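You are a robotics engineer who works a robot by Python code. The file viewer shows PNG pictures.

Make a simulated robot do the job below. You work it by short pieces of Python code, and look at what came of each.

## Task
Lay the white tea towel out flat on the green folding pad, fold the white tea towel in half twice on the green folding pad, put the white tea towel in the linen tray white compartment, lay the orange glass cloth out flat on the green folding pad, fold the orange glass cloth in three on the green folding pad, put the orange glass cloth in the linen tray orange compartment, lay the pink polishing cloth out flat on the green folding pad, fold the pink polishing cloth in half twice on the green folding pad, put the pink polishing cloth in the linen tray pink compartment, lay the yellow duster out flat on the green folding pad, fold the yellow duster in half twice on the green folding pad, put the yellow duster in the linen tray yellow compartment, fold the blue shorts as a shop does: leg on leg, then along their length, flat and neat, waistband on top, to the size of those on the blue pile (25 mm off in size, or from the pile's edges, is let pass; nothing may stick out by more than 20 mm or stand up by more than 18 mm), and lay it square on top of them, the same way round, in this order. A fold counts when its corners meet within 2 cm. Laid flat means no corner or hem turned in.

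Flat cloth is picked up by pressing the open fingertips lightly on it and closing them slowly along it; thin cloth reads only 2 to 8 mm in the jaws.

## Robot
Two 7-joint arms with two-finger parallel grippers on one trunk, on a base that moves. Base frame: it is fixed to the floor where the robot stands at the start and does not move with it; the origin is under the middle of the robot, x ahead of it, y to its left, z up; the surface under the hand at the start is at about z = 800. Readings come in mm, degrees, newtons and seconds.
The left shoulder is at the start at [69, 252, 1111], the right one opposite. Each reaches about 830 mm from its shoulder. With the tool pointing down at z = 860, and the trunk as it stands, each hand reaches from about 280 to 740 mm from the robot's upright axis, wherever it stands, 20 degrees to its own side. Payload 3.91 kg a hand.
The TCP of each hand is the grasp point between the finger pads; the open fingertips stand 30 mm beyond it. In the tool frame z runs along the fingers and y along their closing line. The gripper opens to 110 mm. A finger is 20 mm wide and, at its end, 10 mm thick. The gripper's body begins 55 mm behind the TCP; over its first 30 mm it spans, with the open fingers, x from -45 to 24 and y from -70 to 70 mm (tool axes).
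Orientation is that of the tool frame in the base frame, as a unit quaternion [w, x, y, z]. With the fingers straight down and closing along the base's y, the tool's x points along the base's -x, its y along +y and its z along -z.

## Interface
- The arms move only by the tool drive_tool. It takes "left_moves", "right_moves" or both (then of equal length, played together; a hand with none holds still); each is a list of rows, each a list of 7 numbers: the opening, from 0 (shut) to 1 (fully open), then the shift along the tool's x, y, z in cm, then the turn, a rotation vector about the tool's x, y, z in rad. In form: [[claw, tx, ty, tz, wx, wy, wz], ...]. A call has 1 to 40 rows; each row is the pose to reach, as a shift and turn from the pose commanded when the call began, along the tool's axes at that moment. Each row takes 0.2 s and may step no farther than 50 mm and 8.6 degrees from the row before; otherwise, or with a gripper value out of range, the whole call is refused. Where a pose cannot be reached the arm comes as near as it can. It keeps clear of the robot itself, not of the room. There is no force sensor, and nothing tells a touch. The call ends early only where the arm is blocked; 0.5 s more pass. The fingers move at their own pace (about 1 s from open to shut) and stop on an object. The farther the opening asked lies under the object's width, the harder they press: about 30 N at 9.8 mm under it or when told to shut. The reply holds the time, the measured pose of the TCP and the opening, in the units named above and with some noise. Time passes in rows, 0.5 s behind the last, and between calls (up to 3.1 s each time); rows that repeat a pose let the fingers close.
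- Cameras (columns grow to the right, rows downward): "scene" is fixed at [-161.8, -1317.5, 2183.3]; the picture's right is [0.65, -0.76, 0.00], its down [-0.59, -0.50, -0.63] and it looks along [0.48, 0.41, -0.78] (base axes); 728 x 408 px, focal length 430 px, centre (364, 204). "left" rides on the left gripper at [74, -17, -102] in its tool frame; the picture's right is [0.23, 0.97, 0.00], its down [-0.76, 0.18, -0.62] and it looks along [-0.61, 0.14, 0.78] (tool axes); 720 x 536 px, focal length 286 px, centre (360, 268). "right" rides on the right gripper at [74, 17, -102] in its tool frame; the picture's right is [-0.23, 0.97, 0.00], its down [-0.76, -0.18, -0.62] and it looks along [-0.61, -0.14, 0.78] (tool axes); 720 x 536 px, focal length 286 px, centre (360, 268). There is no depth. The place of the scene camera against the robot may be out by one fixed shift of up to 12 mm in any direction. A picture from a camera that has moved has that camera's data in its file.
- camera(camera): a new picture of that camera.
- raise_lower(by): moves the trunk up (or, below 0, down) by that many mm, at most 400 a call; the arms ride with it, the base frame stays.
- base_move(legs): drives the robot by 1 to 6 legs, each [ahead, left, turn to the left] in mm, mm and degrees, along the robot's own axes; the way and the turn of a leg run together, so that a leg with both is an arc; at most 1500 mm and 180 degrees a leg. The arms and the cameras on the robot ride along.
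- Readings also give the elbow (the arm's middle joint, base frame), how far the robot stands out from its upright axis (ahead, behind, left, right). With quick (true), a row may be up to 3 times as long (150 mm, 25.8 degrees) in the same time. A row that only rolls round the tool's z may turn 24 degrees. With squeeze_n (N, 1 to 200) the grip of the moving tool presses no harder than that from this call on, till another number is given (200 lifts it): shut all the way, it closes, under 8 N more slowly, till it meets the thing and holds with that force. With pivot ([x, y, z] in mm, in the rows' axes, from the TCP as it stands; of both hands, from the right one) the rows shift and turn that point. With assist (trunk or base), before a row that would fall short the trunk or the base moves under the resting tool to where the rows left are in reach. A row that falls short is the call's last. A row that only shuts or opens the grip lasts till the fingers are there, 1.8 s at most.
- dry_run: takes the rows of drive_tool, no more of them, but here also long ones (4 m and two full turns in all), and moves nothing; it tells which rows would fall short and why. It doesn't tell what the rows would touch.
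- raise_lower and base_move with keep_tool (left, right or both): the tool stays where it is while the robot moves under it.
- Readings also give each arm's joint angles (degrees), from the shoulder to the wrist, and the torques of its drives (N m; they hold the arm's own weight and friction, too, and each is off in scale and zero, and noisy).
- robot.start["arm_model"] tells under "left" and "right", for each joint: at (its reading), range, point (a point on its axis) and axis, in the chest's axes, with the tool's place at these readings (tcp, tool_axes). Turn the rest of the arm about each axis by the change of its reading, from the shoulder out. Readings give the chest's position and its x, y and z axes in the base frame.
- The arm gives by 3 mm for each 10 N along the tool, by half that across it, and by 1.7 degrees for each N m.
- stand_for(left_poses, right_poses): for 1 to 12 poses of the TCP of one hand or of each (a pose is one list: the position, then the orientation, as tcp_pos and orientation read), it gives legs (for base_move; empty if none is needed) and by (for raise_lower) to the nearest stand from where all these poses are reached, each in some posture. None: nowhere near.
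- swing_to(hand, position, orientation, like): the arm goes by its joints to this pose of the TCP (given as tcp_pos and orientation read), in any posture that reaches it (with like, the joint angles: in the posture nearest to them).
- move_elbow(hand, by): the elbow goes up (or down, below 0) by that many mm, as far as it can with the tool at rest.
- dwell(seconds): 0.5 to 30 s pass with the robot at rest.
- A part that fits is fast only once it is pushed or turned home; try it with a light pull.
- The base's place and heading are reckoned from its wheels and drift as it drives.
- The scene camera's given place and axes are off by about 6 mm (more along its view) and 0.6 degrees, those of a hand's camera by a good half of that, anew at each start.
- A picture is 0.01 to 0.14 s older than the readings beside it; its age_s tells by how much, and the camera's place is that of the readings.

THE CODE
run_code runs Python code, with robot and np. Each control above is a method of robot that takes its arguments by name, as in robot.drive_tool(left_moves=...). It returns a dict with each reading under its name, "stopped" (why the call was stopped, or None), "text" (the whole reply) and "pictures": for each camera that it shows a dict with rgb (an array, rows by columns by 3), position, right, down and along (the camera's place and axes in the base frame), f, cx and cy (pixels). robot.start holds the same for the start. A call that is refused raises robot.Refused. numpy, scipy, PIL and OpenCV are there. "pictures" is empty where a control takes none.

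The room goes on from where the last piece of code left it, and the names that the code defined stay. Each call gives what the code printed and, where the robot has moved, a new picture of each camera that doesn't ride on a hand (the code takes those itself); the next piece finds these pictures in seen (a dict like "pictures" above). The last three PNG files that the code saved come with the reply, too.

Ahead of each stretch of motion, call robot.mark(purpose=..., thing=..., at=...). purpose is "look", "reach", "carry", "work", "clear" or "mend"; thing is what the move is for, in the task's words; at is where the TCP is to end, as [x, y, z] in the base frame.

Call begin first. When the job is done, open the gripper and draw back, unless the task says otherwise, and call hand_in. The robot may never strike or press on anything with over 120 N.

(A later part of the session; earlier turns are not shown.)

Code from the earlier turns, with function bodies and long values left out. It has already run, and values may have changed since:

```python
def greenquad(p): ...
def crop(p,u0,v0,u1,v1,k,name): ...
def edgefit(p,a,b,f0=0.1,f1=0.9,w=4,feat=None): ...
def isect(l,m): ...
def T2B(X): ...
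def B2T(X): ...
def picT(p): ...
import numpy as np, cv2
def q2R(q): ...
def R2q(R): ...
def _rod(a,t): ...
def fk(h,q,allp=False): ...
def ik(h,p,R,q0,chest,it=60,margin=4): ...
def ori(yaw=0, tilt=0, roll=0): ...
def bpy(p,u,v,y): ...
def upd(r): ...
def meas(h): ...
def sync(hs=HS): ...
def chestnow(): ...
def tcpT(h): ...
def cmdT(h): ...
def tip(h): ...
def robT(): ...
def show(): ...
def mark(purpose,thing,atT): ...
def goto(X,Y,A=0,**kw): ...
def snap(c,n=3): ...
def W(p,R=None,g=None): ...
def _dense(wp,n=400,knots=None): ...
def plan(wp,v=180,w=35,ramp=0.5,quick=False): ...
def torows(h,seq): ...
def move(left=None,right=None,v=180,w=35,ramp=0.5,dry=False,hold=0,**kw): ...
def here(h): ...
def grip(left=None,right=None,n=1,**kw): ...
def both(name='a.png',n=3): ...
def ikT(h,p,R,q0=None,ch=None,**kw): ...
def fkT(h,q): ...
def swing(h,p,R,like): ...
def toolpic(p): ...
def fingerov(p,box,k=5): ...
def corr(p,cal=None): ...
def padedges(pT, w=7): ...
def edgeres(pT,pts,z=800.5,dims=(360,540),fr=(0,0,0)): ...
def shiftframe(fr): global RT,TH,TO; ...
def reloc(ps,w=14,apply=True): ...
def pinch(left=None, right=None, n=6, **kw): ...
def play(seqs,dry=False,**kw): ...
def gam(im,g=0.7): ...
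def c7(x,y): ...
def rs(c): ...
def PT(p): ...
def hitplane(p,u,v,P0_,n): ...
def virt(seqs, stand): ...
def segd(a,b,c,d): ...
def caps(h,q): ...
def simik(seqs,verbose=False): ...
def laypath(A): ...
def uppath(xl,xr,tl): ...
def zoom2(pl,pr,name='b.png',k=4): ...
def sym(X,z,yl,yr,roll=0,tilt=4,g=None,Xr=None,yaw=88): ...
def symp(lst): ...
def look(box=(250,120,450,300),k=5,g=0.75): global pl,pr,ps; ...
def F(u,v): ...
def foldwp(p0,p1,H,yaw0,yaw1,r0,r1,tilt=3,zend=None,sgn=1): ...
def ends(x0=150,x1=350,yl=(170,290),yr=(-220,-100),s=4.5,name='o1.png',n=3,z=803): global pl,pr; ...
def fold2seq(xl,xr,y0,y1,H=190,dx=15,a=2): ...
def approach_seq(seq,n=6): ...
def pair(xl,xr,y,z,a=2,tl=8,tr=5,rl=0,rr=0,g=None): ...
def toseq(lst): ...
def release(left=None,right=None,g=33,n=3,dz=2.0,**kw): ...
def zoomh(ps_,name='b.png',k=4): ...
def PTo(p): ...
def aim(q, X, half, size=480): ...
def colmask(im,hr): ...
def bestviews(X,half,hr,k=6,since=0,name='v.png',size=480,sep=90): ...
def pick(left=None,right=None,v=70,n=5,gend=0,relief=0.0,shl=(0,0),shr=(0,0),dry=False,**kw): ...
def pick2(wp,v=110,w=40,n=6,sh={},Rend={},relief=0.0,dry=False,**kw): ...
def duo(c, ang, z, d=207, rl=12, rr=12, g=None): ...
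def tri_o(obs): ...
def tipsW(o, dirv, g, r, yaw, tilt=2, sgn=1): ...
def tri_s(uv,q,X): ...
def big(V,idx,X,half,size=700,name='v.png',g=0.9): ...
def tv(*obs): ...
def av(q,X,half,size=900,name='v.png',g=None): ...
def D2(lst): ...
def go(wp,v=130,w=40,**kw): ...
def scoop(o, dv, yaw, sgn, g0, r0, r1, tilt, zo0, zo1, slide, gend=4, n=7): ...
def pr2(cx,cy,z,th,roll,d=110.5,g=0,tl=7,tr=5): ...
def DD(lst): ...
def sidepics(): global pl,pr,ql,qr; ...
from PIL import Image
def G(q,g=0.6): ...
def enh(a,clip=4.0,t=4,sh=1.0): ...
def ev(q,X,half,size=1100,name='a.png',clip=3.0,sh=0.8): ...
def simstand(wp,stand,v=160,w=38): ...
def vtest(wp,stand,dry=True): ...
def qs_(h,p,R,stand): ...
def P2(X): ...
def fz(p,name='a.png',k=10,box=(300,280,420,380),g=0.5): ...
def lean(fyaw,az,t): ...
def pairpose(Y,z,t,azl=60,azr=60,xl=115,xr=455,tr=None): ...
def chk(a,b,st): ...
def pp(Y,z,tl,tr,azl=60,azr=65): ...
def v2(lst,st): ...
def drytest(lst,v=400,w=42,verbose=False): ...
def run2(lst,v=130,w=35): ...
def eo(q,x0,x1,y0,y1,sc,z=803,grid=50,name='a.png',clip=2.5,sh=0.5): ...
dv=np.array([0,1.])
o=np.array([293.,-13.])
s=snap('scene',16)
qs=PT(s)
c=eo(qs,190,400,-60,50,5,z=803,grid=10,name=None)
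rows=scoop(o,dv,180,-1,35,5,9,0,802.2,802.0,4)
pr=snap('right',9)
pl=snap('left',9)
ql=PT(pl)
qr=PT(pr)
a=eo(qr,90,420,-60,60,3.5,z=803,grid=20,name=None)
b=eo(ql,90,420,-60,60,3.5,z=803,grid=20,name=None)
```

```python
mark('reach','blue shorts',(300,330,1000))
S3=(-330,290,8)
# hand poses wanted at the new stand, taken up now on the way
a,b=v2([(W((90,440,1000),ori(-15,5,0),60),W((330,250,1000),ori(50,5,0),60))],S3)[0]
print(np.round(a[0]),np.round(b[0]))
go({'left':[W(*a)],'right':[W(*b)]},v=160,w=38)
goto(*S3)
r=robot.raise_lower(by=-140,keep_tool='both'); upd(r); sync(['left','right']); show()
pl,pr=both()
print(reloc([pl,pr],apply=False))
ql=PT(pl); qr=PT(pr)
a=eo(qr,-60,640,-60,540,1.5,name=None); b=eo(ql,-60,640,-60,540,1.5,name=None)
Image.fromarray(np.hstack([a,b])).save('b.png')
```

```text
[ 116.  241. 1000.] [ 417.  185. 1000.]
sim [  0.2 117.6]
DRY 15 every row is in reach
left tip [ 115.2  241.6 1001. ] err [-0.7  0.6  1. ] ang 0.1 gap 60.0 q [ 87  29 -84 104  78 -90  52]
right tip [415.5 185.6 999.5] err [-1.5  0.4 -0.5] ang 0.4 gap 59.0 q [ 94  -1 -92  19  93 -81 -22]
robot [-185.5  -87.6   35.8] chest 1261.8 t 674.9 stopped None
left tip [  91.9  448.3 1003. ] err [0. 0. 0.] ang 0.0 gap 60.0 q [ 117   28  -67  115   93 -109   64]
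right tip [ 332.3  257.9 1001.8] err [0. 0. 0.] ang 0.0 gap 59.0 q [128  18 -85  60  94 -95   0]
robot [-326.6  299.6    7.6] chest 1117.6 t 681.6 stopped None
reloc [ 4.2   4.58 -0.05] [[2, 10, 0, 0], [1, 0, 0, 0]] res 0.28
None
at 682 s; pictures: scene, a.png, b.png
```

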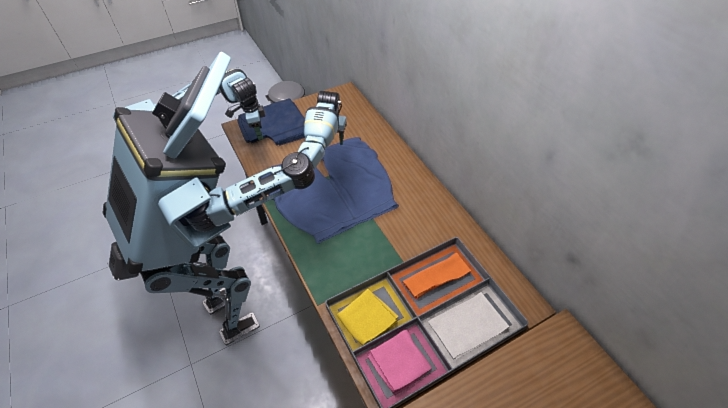

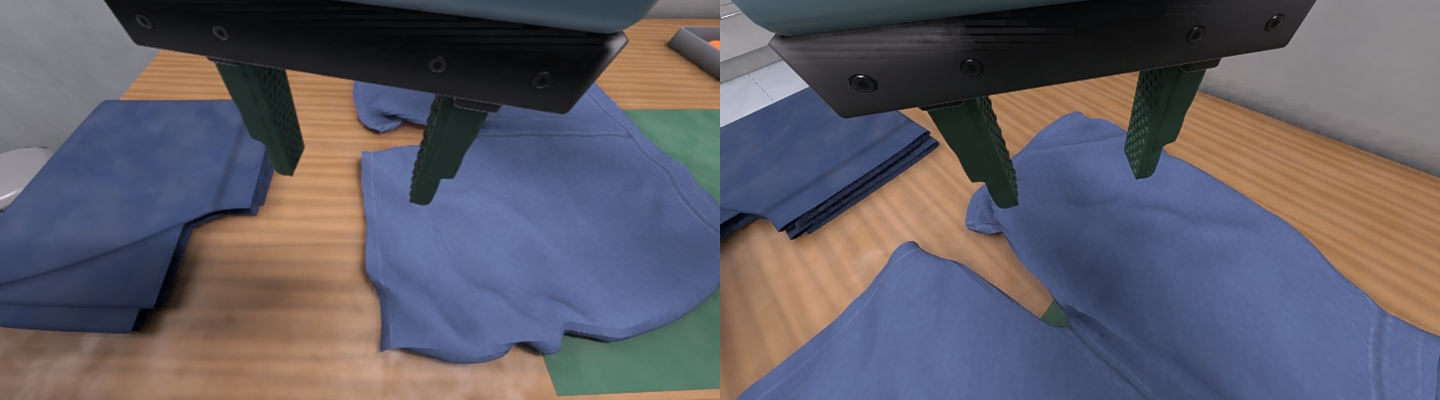

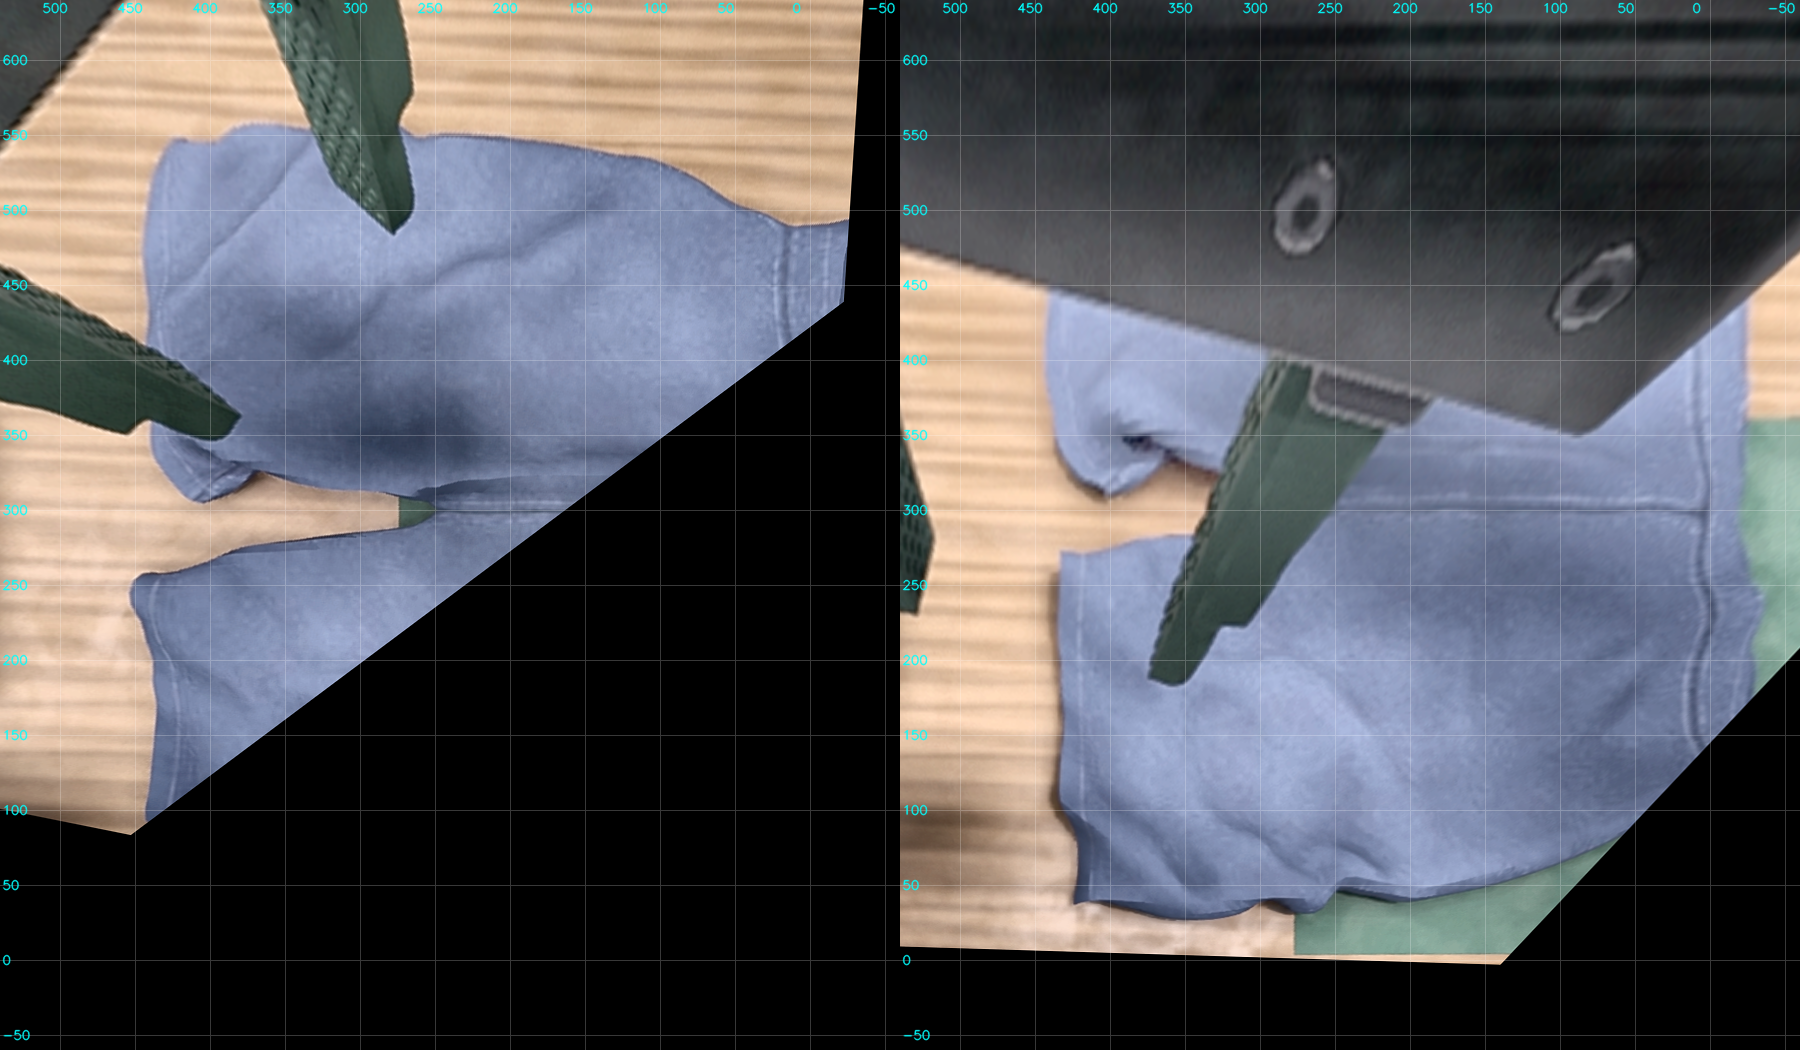

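```python
reloc([pl,pr]); pl=snap('left',12); pr=snap('right',12); ql=PT(pl); qr=PT(pr); QL5,QR5=ql,qr
print(ql['position'],qr['position'],robT())
_=eo(ql,20,400,520,860,3,z=828,grid=20,name='a.png',clip=3)
_=eo(ql,0,380,120,470,3,z=805,grid=20,name='b.png',clip=3)
```

```text
reloc [ 4.2   4.58 -0.05] [[2, 10, 0, 0], [1, 0, 0, 0]] res 0.28
[-7.17749735e-01  4.46716771e+02  1.12708631e+03] [ 262.73021275  195.77029316 1125.80187864] [-331.01897369  294.73684182    7.6674548 ]
at 682 s; pictures: a.png, b.png
```

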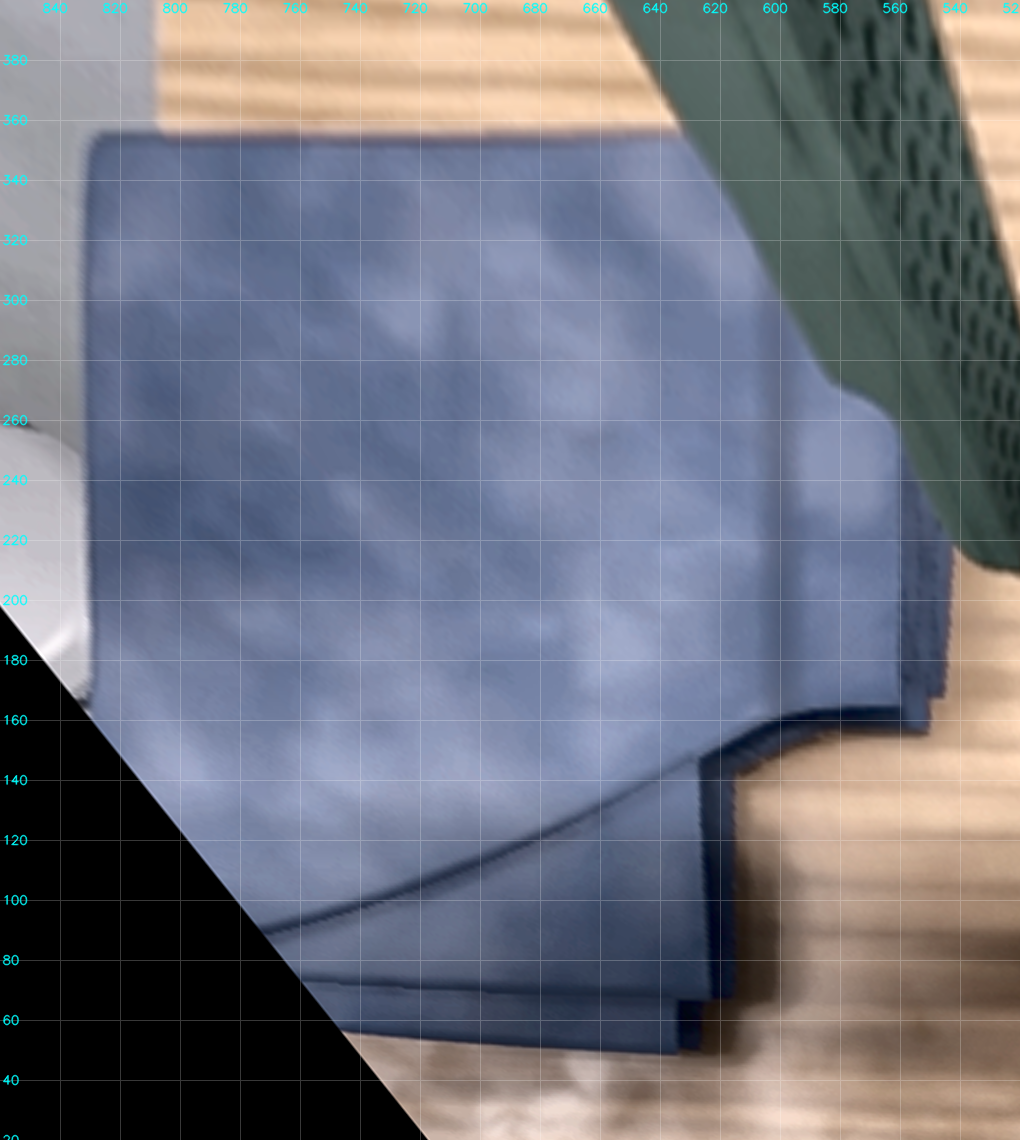

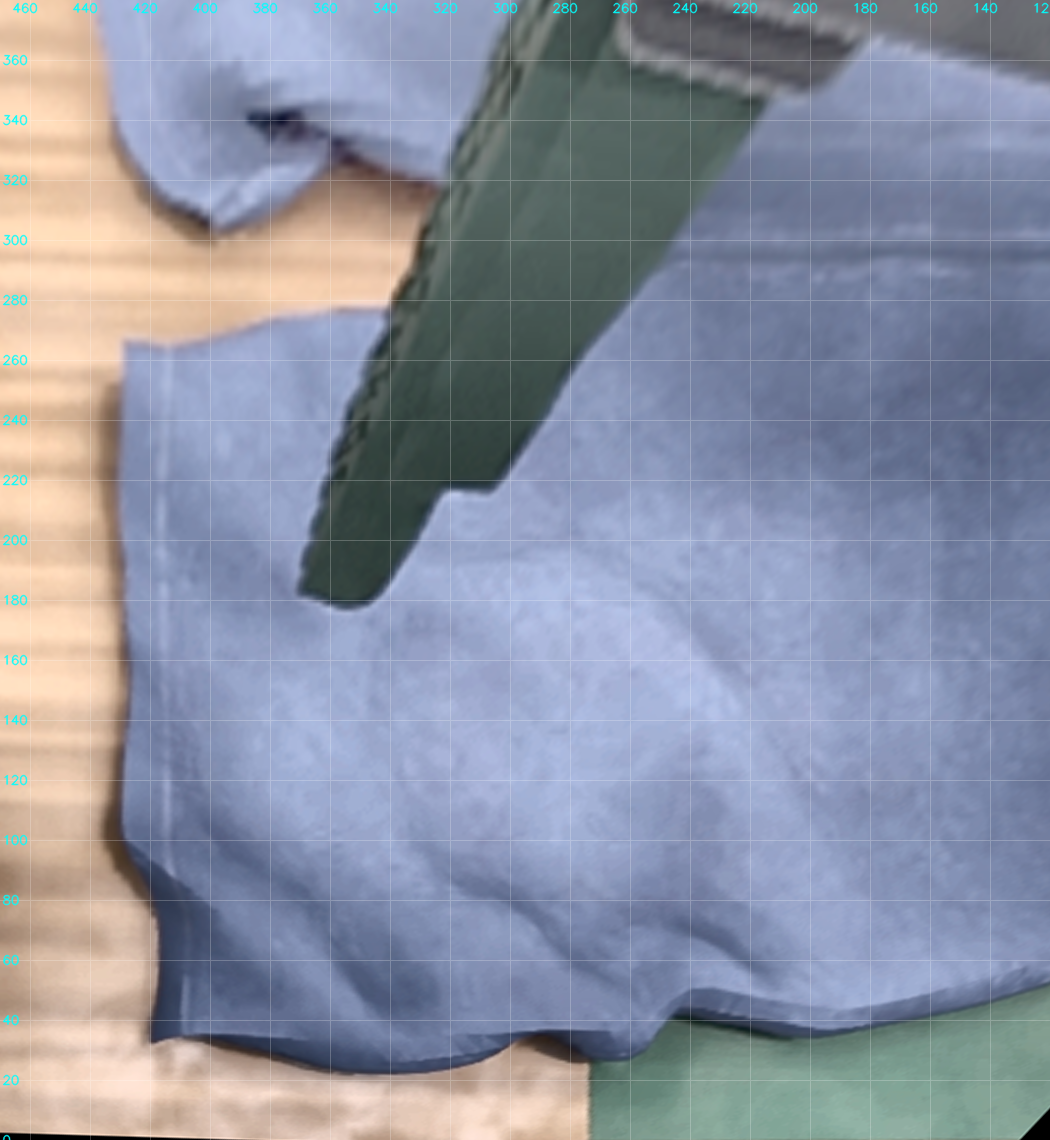

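```python
sync(['left','right'])
mark('reach','blue shorts',(40,405,870))
wp={'left':[W((60,425,930),ori(-55,4,0),45),W((38,408,865),ori(-90,4,3),38)],
    'right':[W((280,350,930),ori(65,8,0),20),W((238,415,865),ori(80,12,0),0)]}
go(wp,v=150,w=38)
pl=snap('left',9); pr=snap('right',9); ql=PT(pl); qr=PT(pr); print(ql['position'],qr['position'])
V11=ev(ql,(45,390,808),75,1000,'a.png',clip=2.5); V12=ev(qr,(240,420,815),75,1000,'b.png',clip=2.5)
V13=ev(QL5,(45,390,808),75,1000,'v.png',clip=2.5)
```

```text
sim [ 0.2 33.5]
DRY 13 every row is in reach
left tip [ 38.4 407.7 862.1] err [ 0.6 -0.2 -2.9] ang 0.5 gap 38.1 q [109  29 -85 125  81 -91  -2]
right tip [238.5 413.7 862.2] err [ 0.7 -1.2 -2.7] ang 0.4 gap 0.1 q [114   7 -87  70  87 -79  -9]
robot [-331.   294.7    7.7] chest 1117.2 t 684.8 stopped None
[ 11.21165842 491.67032589 988.7884311 ] [206.65438251 319.12371986 977.31245872]
at 685 s; pictures: scene, a.png, b.png, v.png
```

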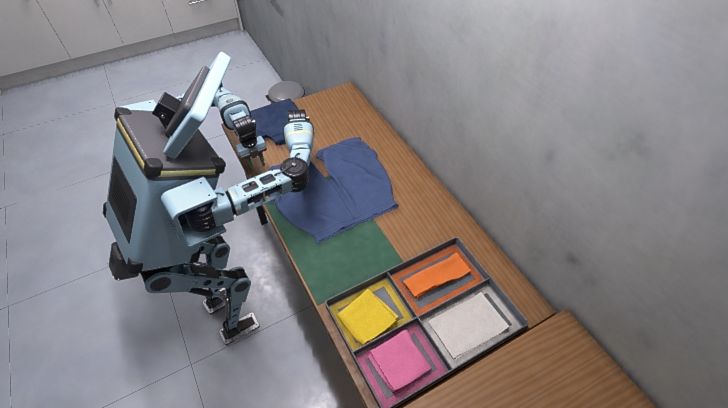

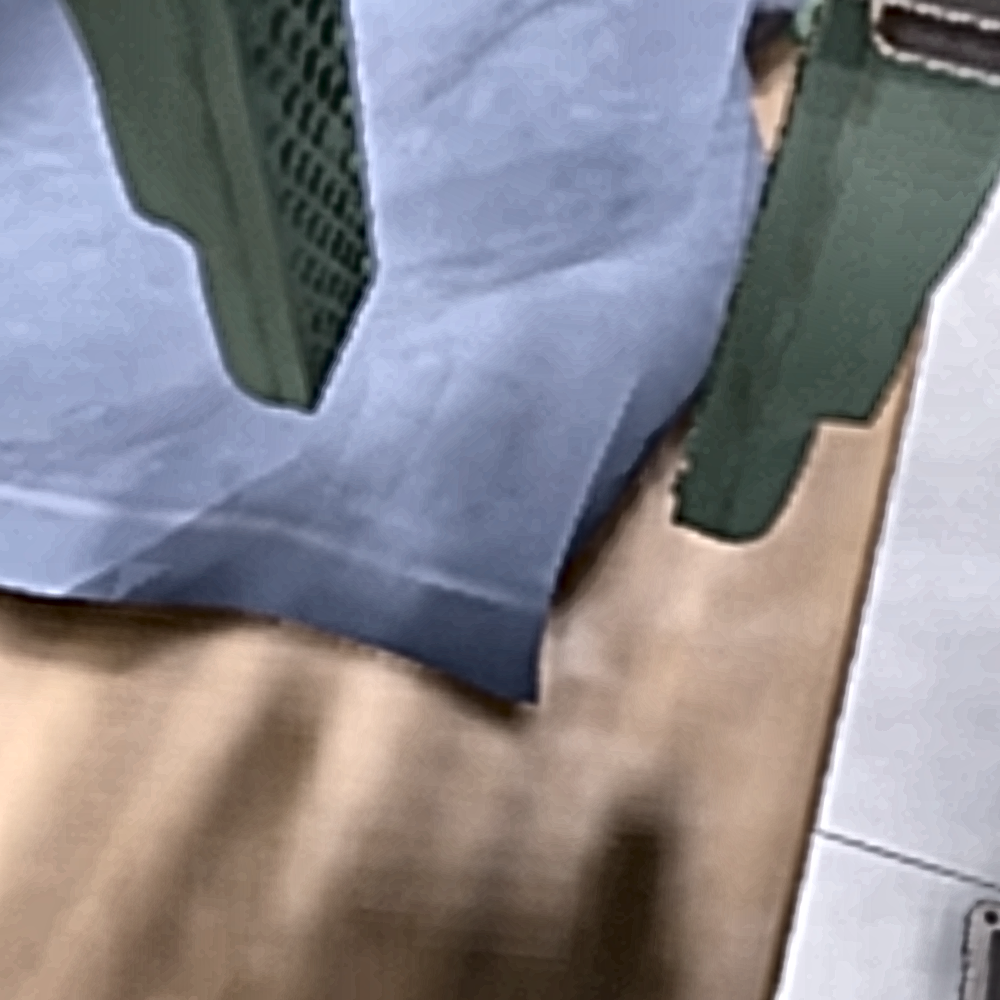

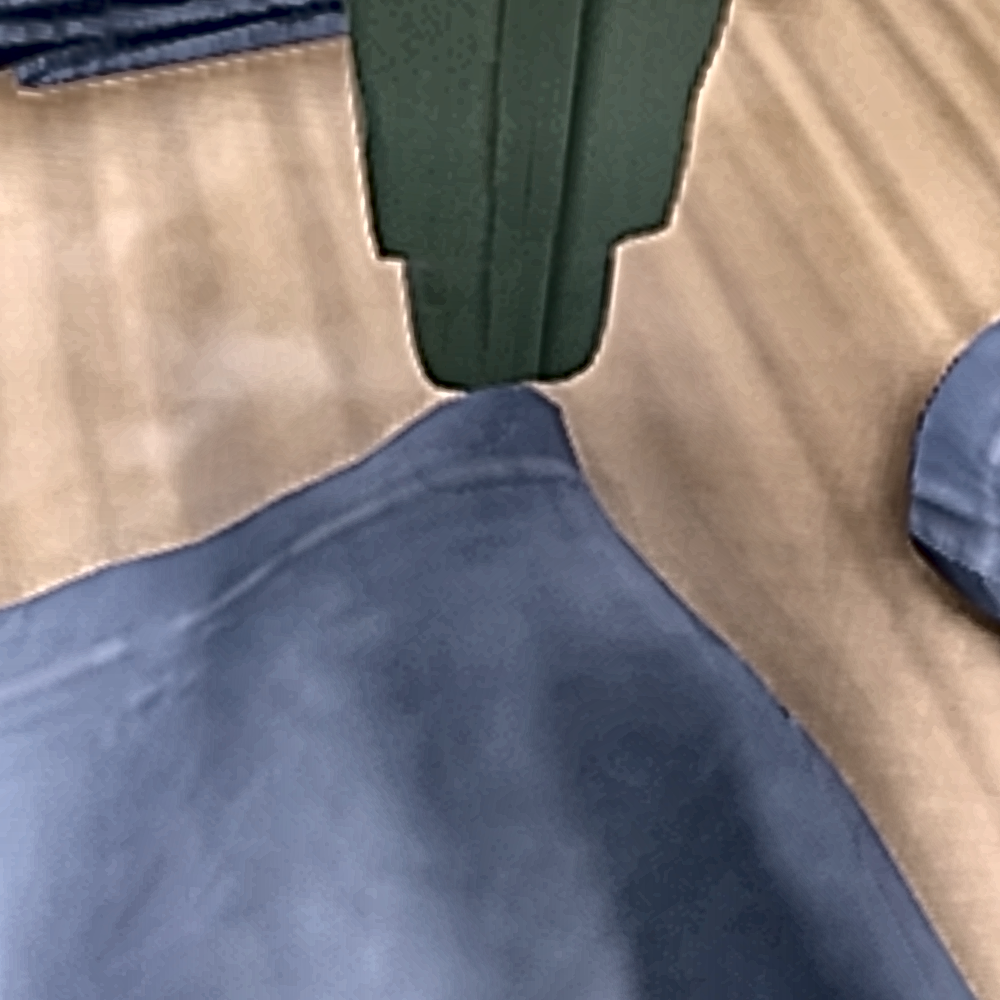

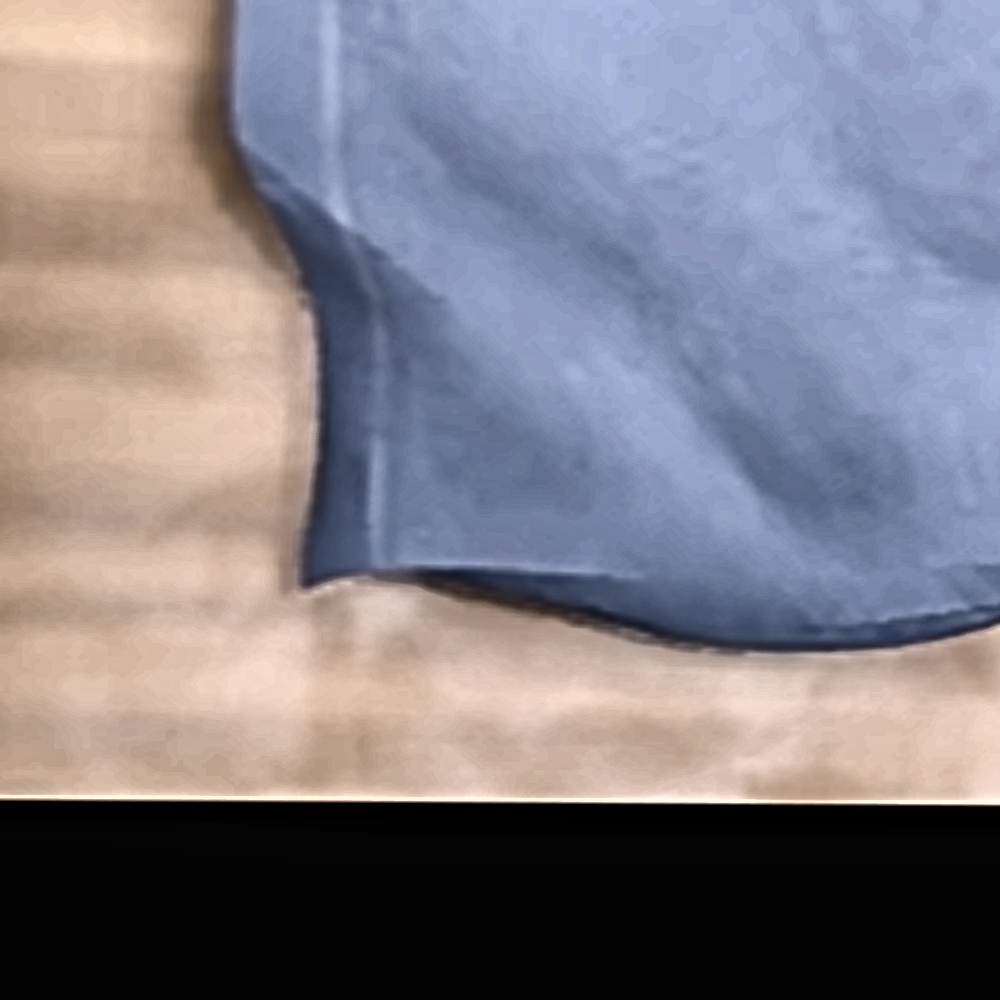

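```python
sync(['left','right'])
mark('reach','blue shorts',(48,405,802))
dv=np.array([1.,0]); o=np.array([20.,405.])
rows=scoop(o,dv,-90,1,38,5,9,2,801,801,5)
p0,R0,_=rows[0]
Rp=ori(80,12,0)
wp={'left':[W(p0+np.array([0,0,25]),R0,38),W(p0,R0,38)],'right':[W((238,417,835),Rp,0),W((238,417,805.5),Rp,0)]}
s=plan(wp,70,38); s['left']=list(s['left'])+rows[1:]; s['right']=list(s['right'])+[s['right'][-1]]*len(rows[1:])
print(simik(s)); play(s,dry=True); play(s); show()
mark('work','blue shorts',(15,420,815))
go({'left':[W((48,407,820),ori(-90,2,6),0),W((28,417,826),ori(-90,2,4),0)]},v=50,w=38)
pl=snap('left',9); pr=snap('right',9); ql=PT(pl); qr=PT(pr)
Image.fromarray(np.hstack([enh(gam(pl['rgb'][::-1,::-1][180:],0.6),2,4,0.3),enh(gam(pr['rgb'][::-1,::-1][180:],0.6),2,4,0.3)])).save('a.png')
_=fz(pl,'b.png',5,(240,230,480,420))
```

```text
(np.float64(0.25346482982556257), np.float64(31.305828329309122))
DRY 16 every row is in reach
left tip [ 51.6 405.4 802.9] err [0.7 0.4 1.6] ang 0.3 gap 3.6 q [105  27 -93 124  65 -87  -1]
right tip [238.1 418.6 805.4] err [ 0.1  1.5 -0.1] ang 0.2 gap 0.1 q [109   5 -90  67  84 -73 -11]
robot [-331.   294.7    7.7] chest 1119.4 t 688.1 stopped None
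sim [ 0.3 29.9]
DRY 7 every row is in reach
left tip [ 28.  417.7 826.5] err [-0.2  0.6  0.5] ang 0.6 gap 3.0 q [106  30 -90 127  73 -90  -1]
right tip [238.  418.7 805.2] err [ 0.   1.6 -0.3] ang 0.3 gap 0.1 q [109   5 -90  67  84 -73 -11]
robot [-331.   294.7    7.7] chest 1119.4 t 690.0 stopped None
at 690 s; pictures: scene, a.png, b.png
```

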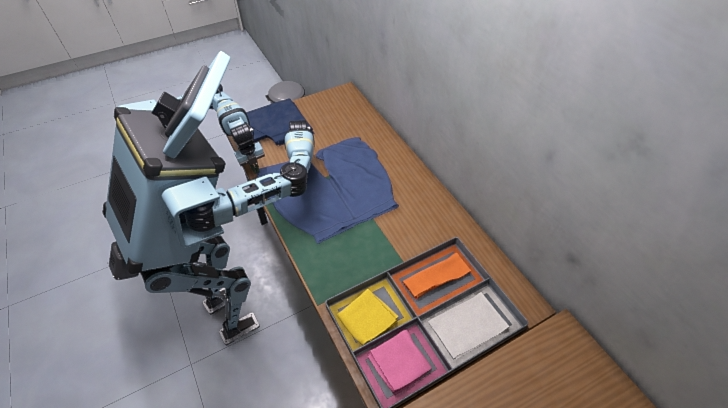

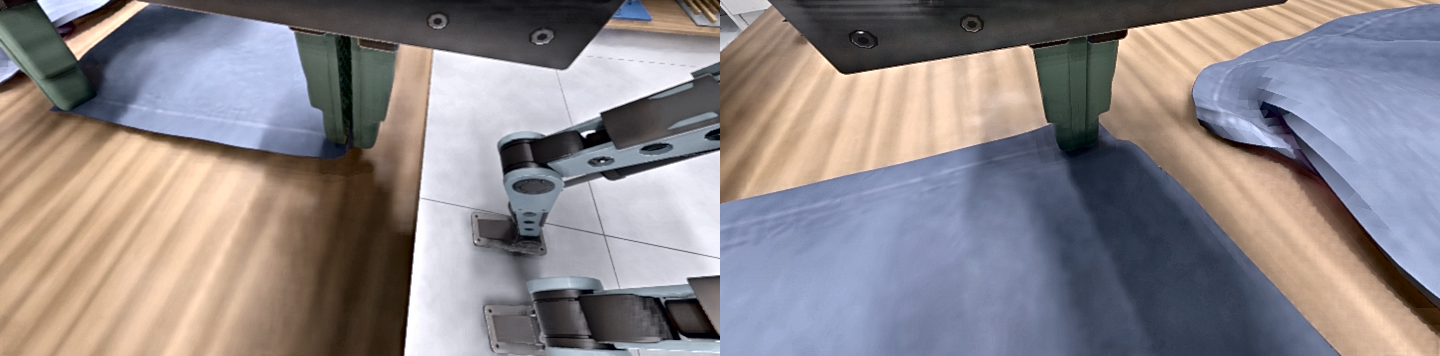

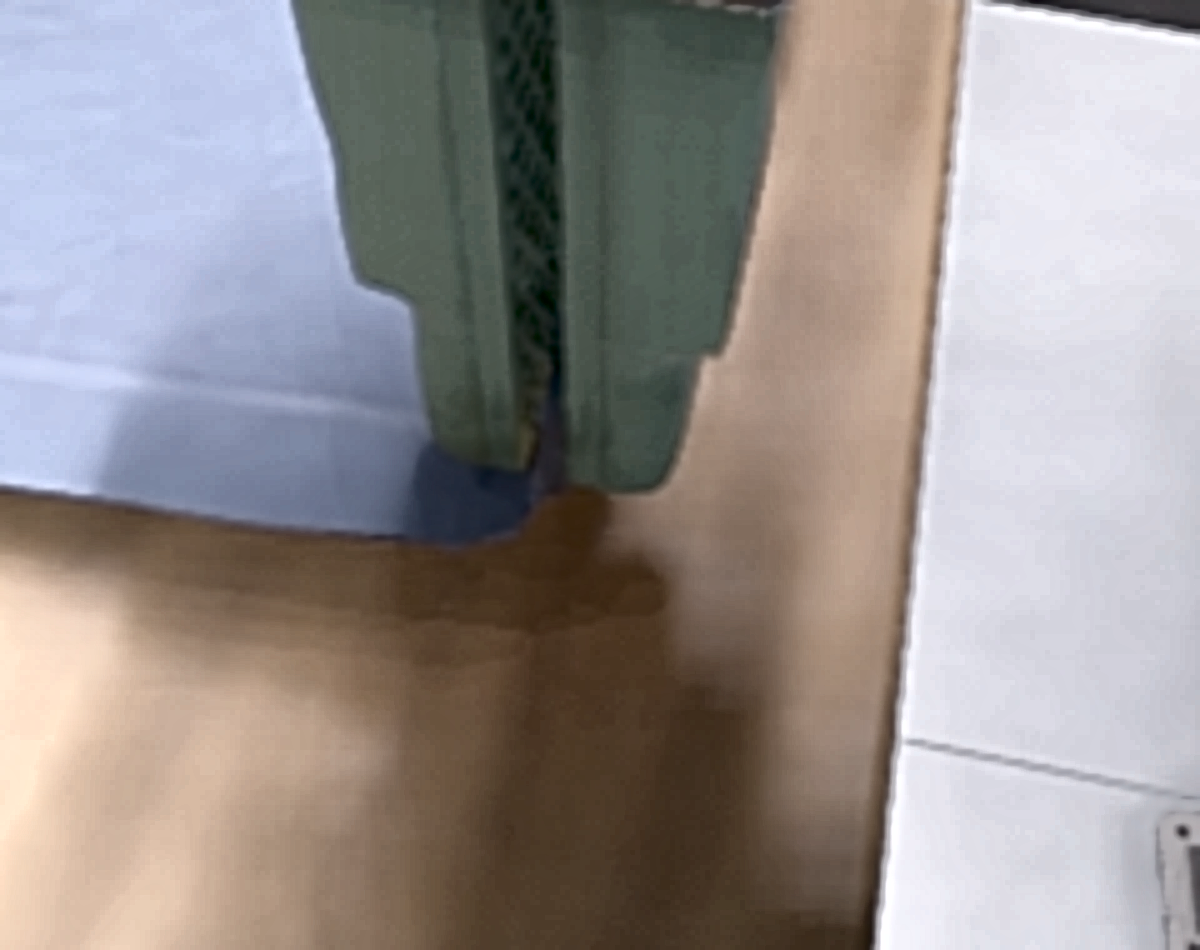

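```python
go({'left':[W((28,417,826),ori(-90,2,4),0),W((16,424,820),ori(-90,2,3),0),W((8,429,812),ori(-90,2,3),0)],
    'right':[W((238,415,830),Rp,0),W((230,370,880),ori(100,8,0),10),W((215,300,930),ori(130,4,0),20)]},v=110,w=38)
pl=snap('left',9); pr=snap('right',9); ql=PT(pl); qr=PT(pr)
a=eo(qr,-30,400,60,500,2.2,z=804,grid=20,name=None,clip=3)
s=snap('scene',9); qs=PT(s); b=eo(qs,-30,400,60,500,2.2,z=804,grid=20,name=None,clip=3)
Image.fromarray(np.hstack([a,b])).save('b.png')
```

```text
sim [ 0.2 46. ]
DRY 11 every row is in reach
left tip [  9.  429.1 814. ] err [ 0.8 -0.1  2. ] ang 0.4 gap 3.0 q [105  32 -92 130  72 -89   0]
right tip [213.7 301.2 930.4] err [-1.4  1.2  0.4] ang 0.4 gap 20.2 q [120  21 -85  85  94 -93 -58]
robot [-331.   294.7    7.7] chest 1119.3 t 692.8 stopped None
at 693 s; pictures: scene, b.png
```

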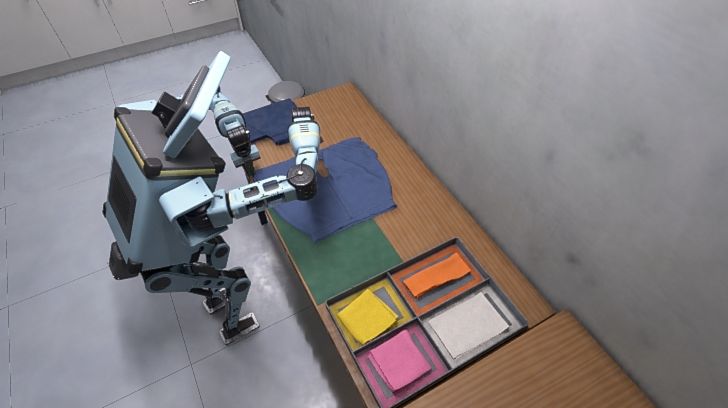

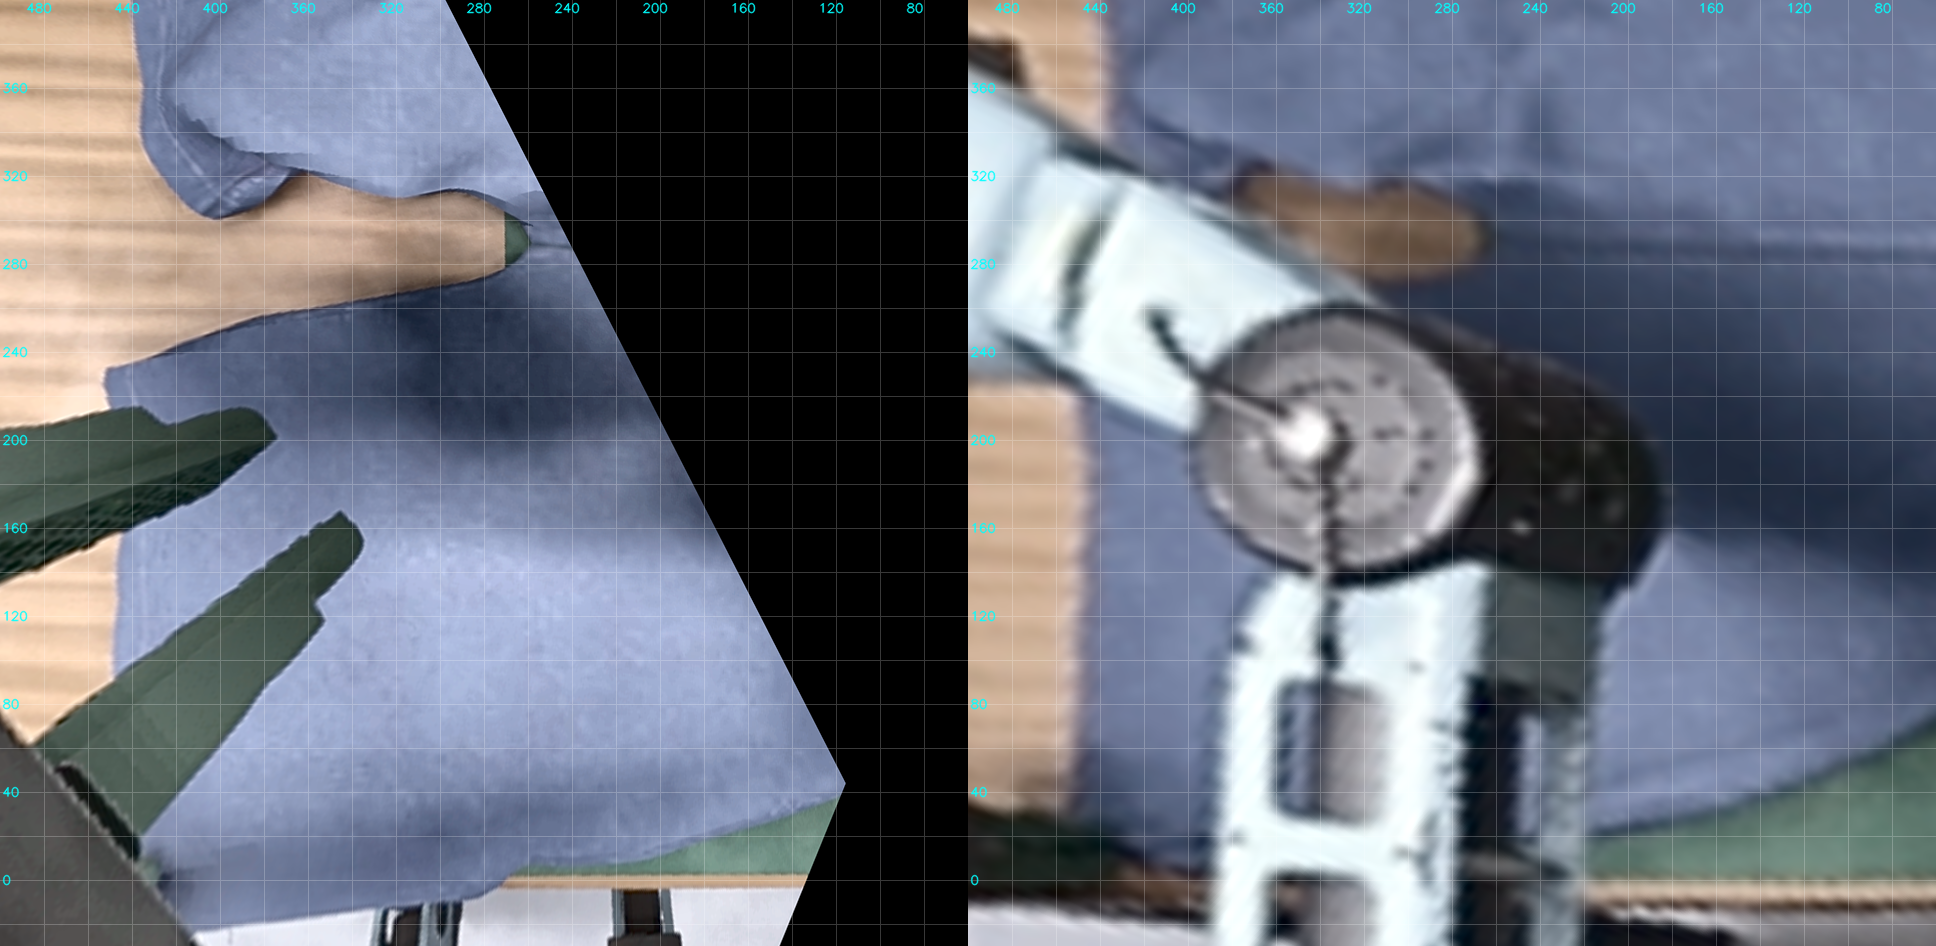

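```python
mark('clear','blue shorts',(80,470,930))
Rl=ori(-90,2,3)
go({'left':[W((7,429,807),Rl,0),W((-2,429,807),Rl,14),W((-8,429,808),Rl,26),W((-9,430,830),Rl,34),W((40,460,900),ori(-90,3,0),38),W((130,480,950),ori(-90,4,0),38)]},v=110,w=38)
pl=snap('left',9); ql=PT(pl)
_=eo(ql,-30,400,160,500,2.6,z=804,grid=20,name='b.png',clip=3)
def rep(h,p,R,st):
    q,e=qs_(h,p,R,st); return '%s%s j2=%d j4=%d j6=%d j7=%d'%(h[0],'' if e<1 else '!%d'%e,q[1],q[3],q[5],q[6])
for st in [(-100,230,0),(-100,330,-10),(-100,380,-15),(-80,300,-8)]:
    print(st,rep('left',(540,410,802),ori(-90,2,-5),st),'|',rep('left',(578,428,815),ori(-90,4,8),st),'|',rep('right',(470,-15,802),ori(90,4,5),st),'|',rep('right',(320,400,802),ori(90,20,-5),st))
```

```text
sim [  0.2 107.4]
DRY 14 every row is in reach
left tip [129.  480.  952.9] err [-1.1 -0.   2.9] ang 0.3 gap 37.7 q [118  34 -78 106  94 -98 -26]
right tip [213.7 301.3 930.5] err [-1.4  1.3  0.5] ang 0.3 gap 20.2 q [121  21 -85  85  94 -93 -58]
robot [-331.   294.7    7.7] chest 1118.8 t 696.3 stopped None
(-100, 230, 0) l j2=19 j4=52 j6=-88 j7=-56 | l j2=24 j4=59 j6=-78 j7=-54 | r j2=39 j4=80 j6=-84 j7=-49 | r j2=-1 j4=91 j6=-68 j7=5
(-100, 330, -10) l j2=25 j4=64 j6=-87 j7=-41 | l j2=31 j4=71 j6=-79 j7=-39 | r j2=29 j4=61 j6=-85 j7=-68 | r j2=3 j4=97 j6=-68 j7=-3
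(-100, 380, -15) l j2=27 j4=67 j6=-87 j7=-36 | l j2=33 j4=74 j6=-79 j7=-33 | r j2=21 j4=45 j6=-87 j7=-80 | r j2=5 j4=98 j6=-68 j7=-10
(-80, 300, -8) l j2=29 j4=70 j6=-87 j7=-40 | l j2=34 j4=76 j6=-79 j7=-38 | r j2=34 j4=73 j6=-85 j7=-59 | r j2=1 j4=99 j6=-68 j7=2
at 696 s; pictures: scene, b.png
```

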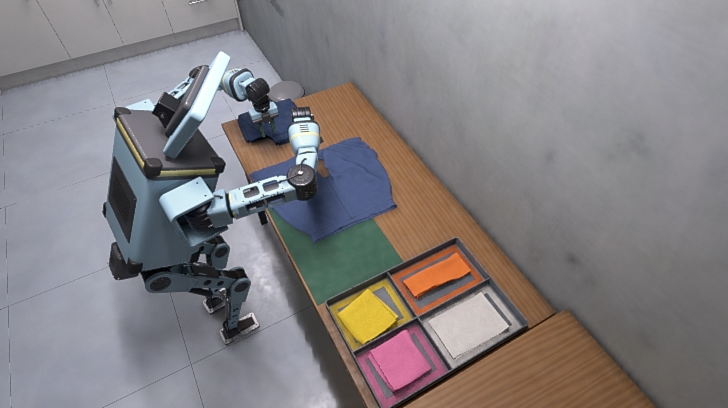

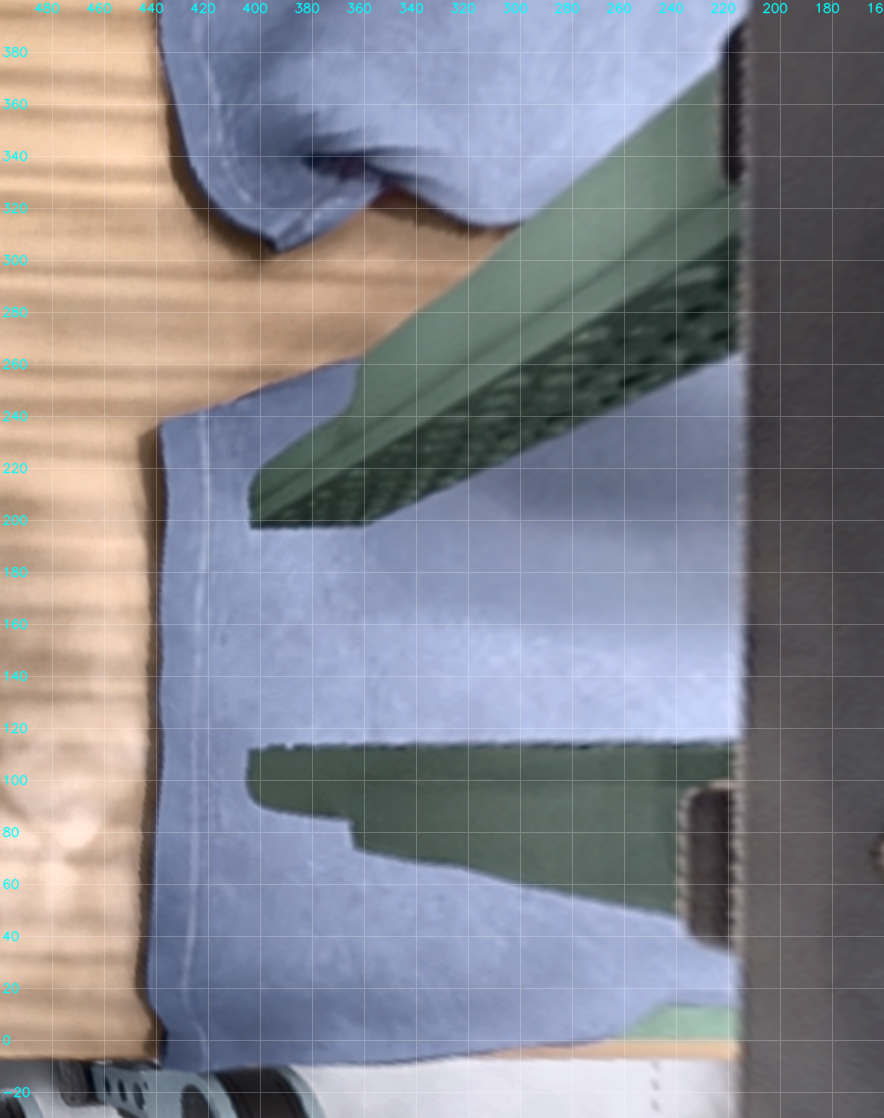

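```python
mark('reach','blue shorts',(540,415,875))
goto(-112,255,-2); show()
pl,pr=both(); reloc([pl,pr]); sync(['left','right'])
wp={'left':[W((470,420,930),ori(-92,4,0),38),W((538,425,875),ori(-90,4,0),38)],
    'right':[W((350,260,910),ori(100,10,0),38),W((318,375,875),ori(90,16,0),38)]}
go(wp,v=150,w=38)
pl=snap('left',9); pr=snap('right',9); ql=PT(pl); qr=PT(pr); print(ql['position'],qr['position'])
V11=ev(ql,(530,390,808),90,1000,'a.png',clip=2.5); V12=ev(qr,(325,385,812),75,1000,'b.png',clip=2.5)
V13=ev(ql,(335,385,812),75,1000,'v.png',clip=2.5)
```

```text
left tip [379.1 357.  951.1] err [0. 0. 0.] ang 0.0 gap 37.7 q [118  34 -78 106  94 -98 -26]
right tip [430.2 165.7 929.7] err [0. 0. 0.] ang 0.0 gap 20.2 q [121  21 -85  85  94 -93 -58]
robot [-108.4  252.6   -2.1] chest 1118.6 t 698.3 stopped None
reloc [-1.88  0.   -0.06] [[0, 0, 0, 4], [0, 0, 0, 0]] res 0.22
sim [ 0.1 77.8]
DRY 11 every row is in reach
left tip [537.2 425.7 876.9] err [-0.8  0.9  1.9] ang 0.3 gap 37.7 q [113  28 -81  67  86 -91 -49]
right tip [318.9 377.9 876.7] err [1.  2.8 1.7] ang 0.3 gap 37.8 q [113   1 -87  93  84 -77  -1]
robot [-106.3  252.3   -2.1] chest 1119.7 t 701.0 stopped None
[ 517.38565875  511.62669395 1003.31284824] [304.72464065 269.10234989 981.97063576]
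at 701 s; pictures: scene, a.png, b.png, v.png
```

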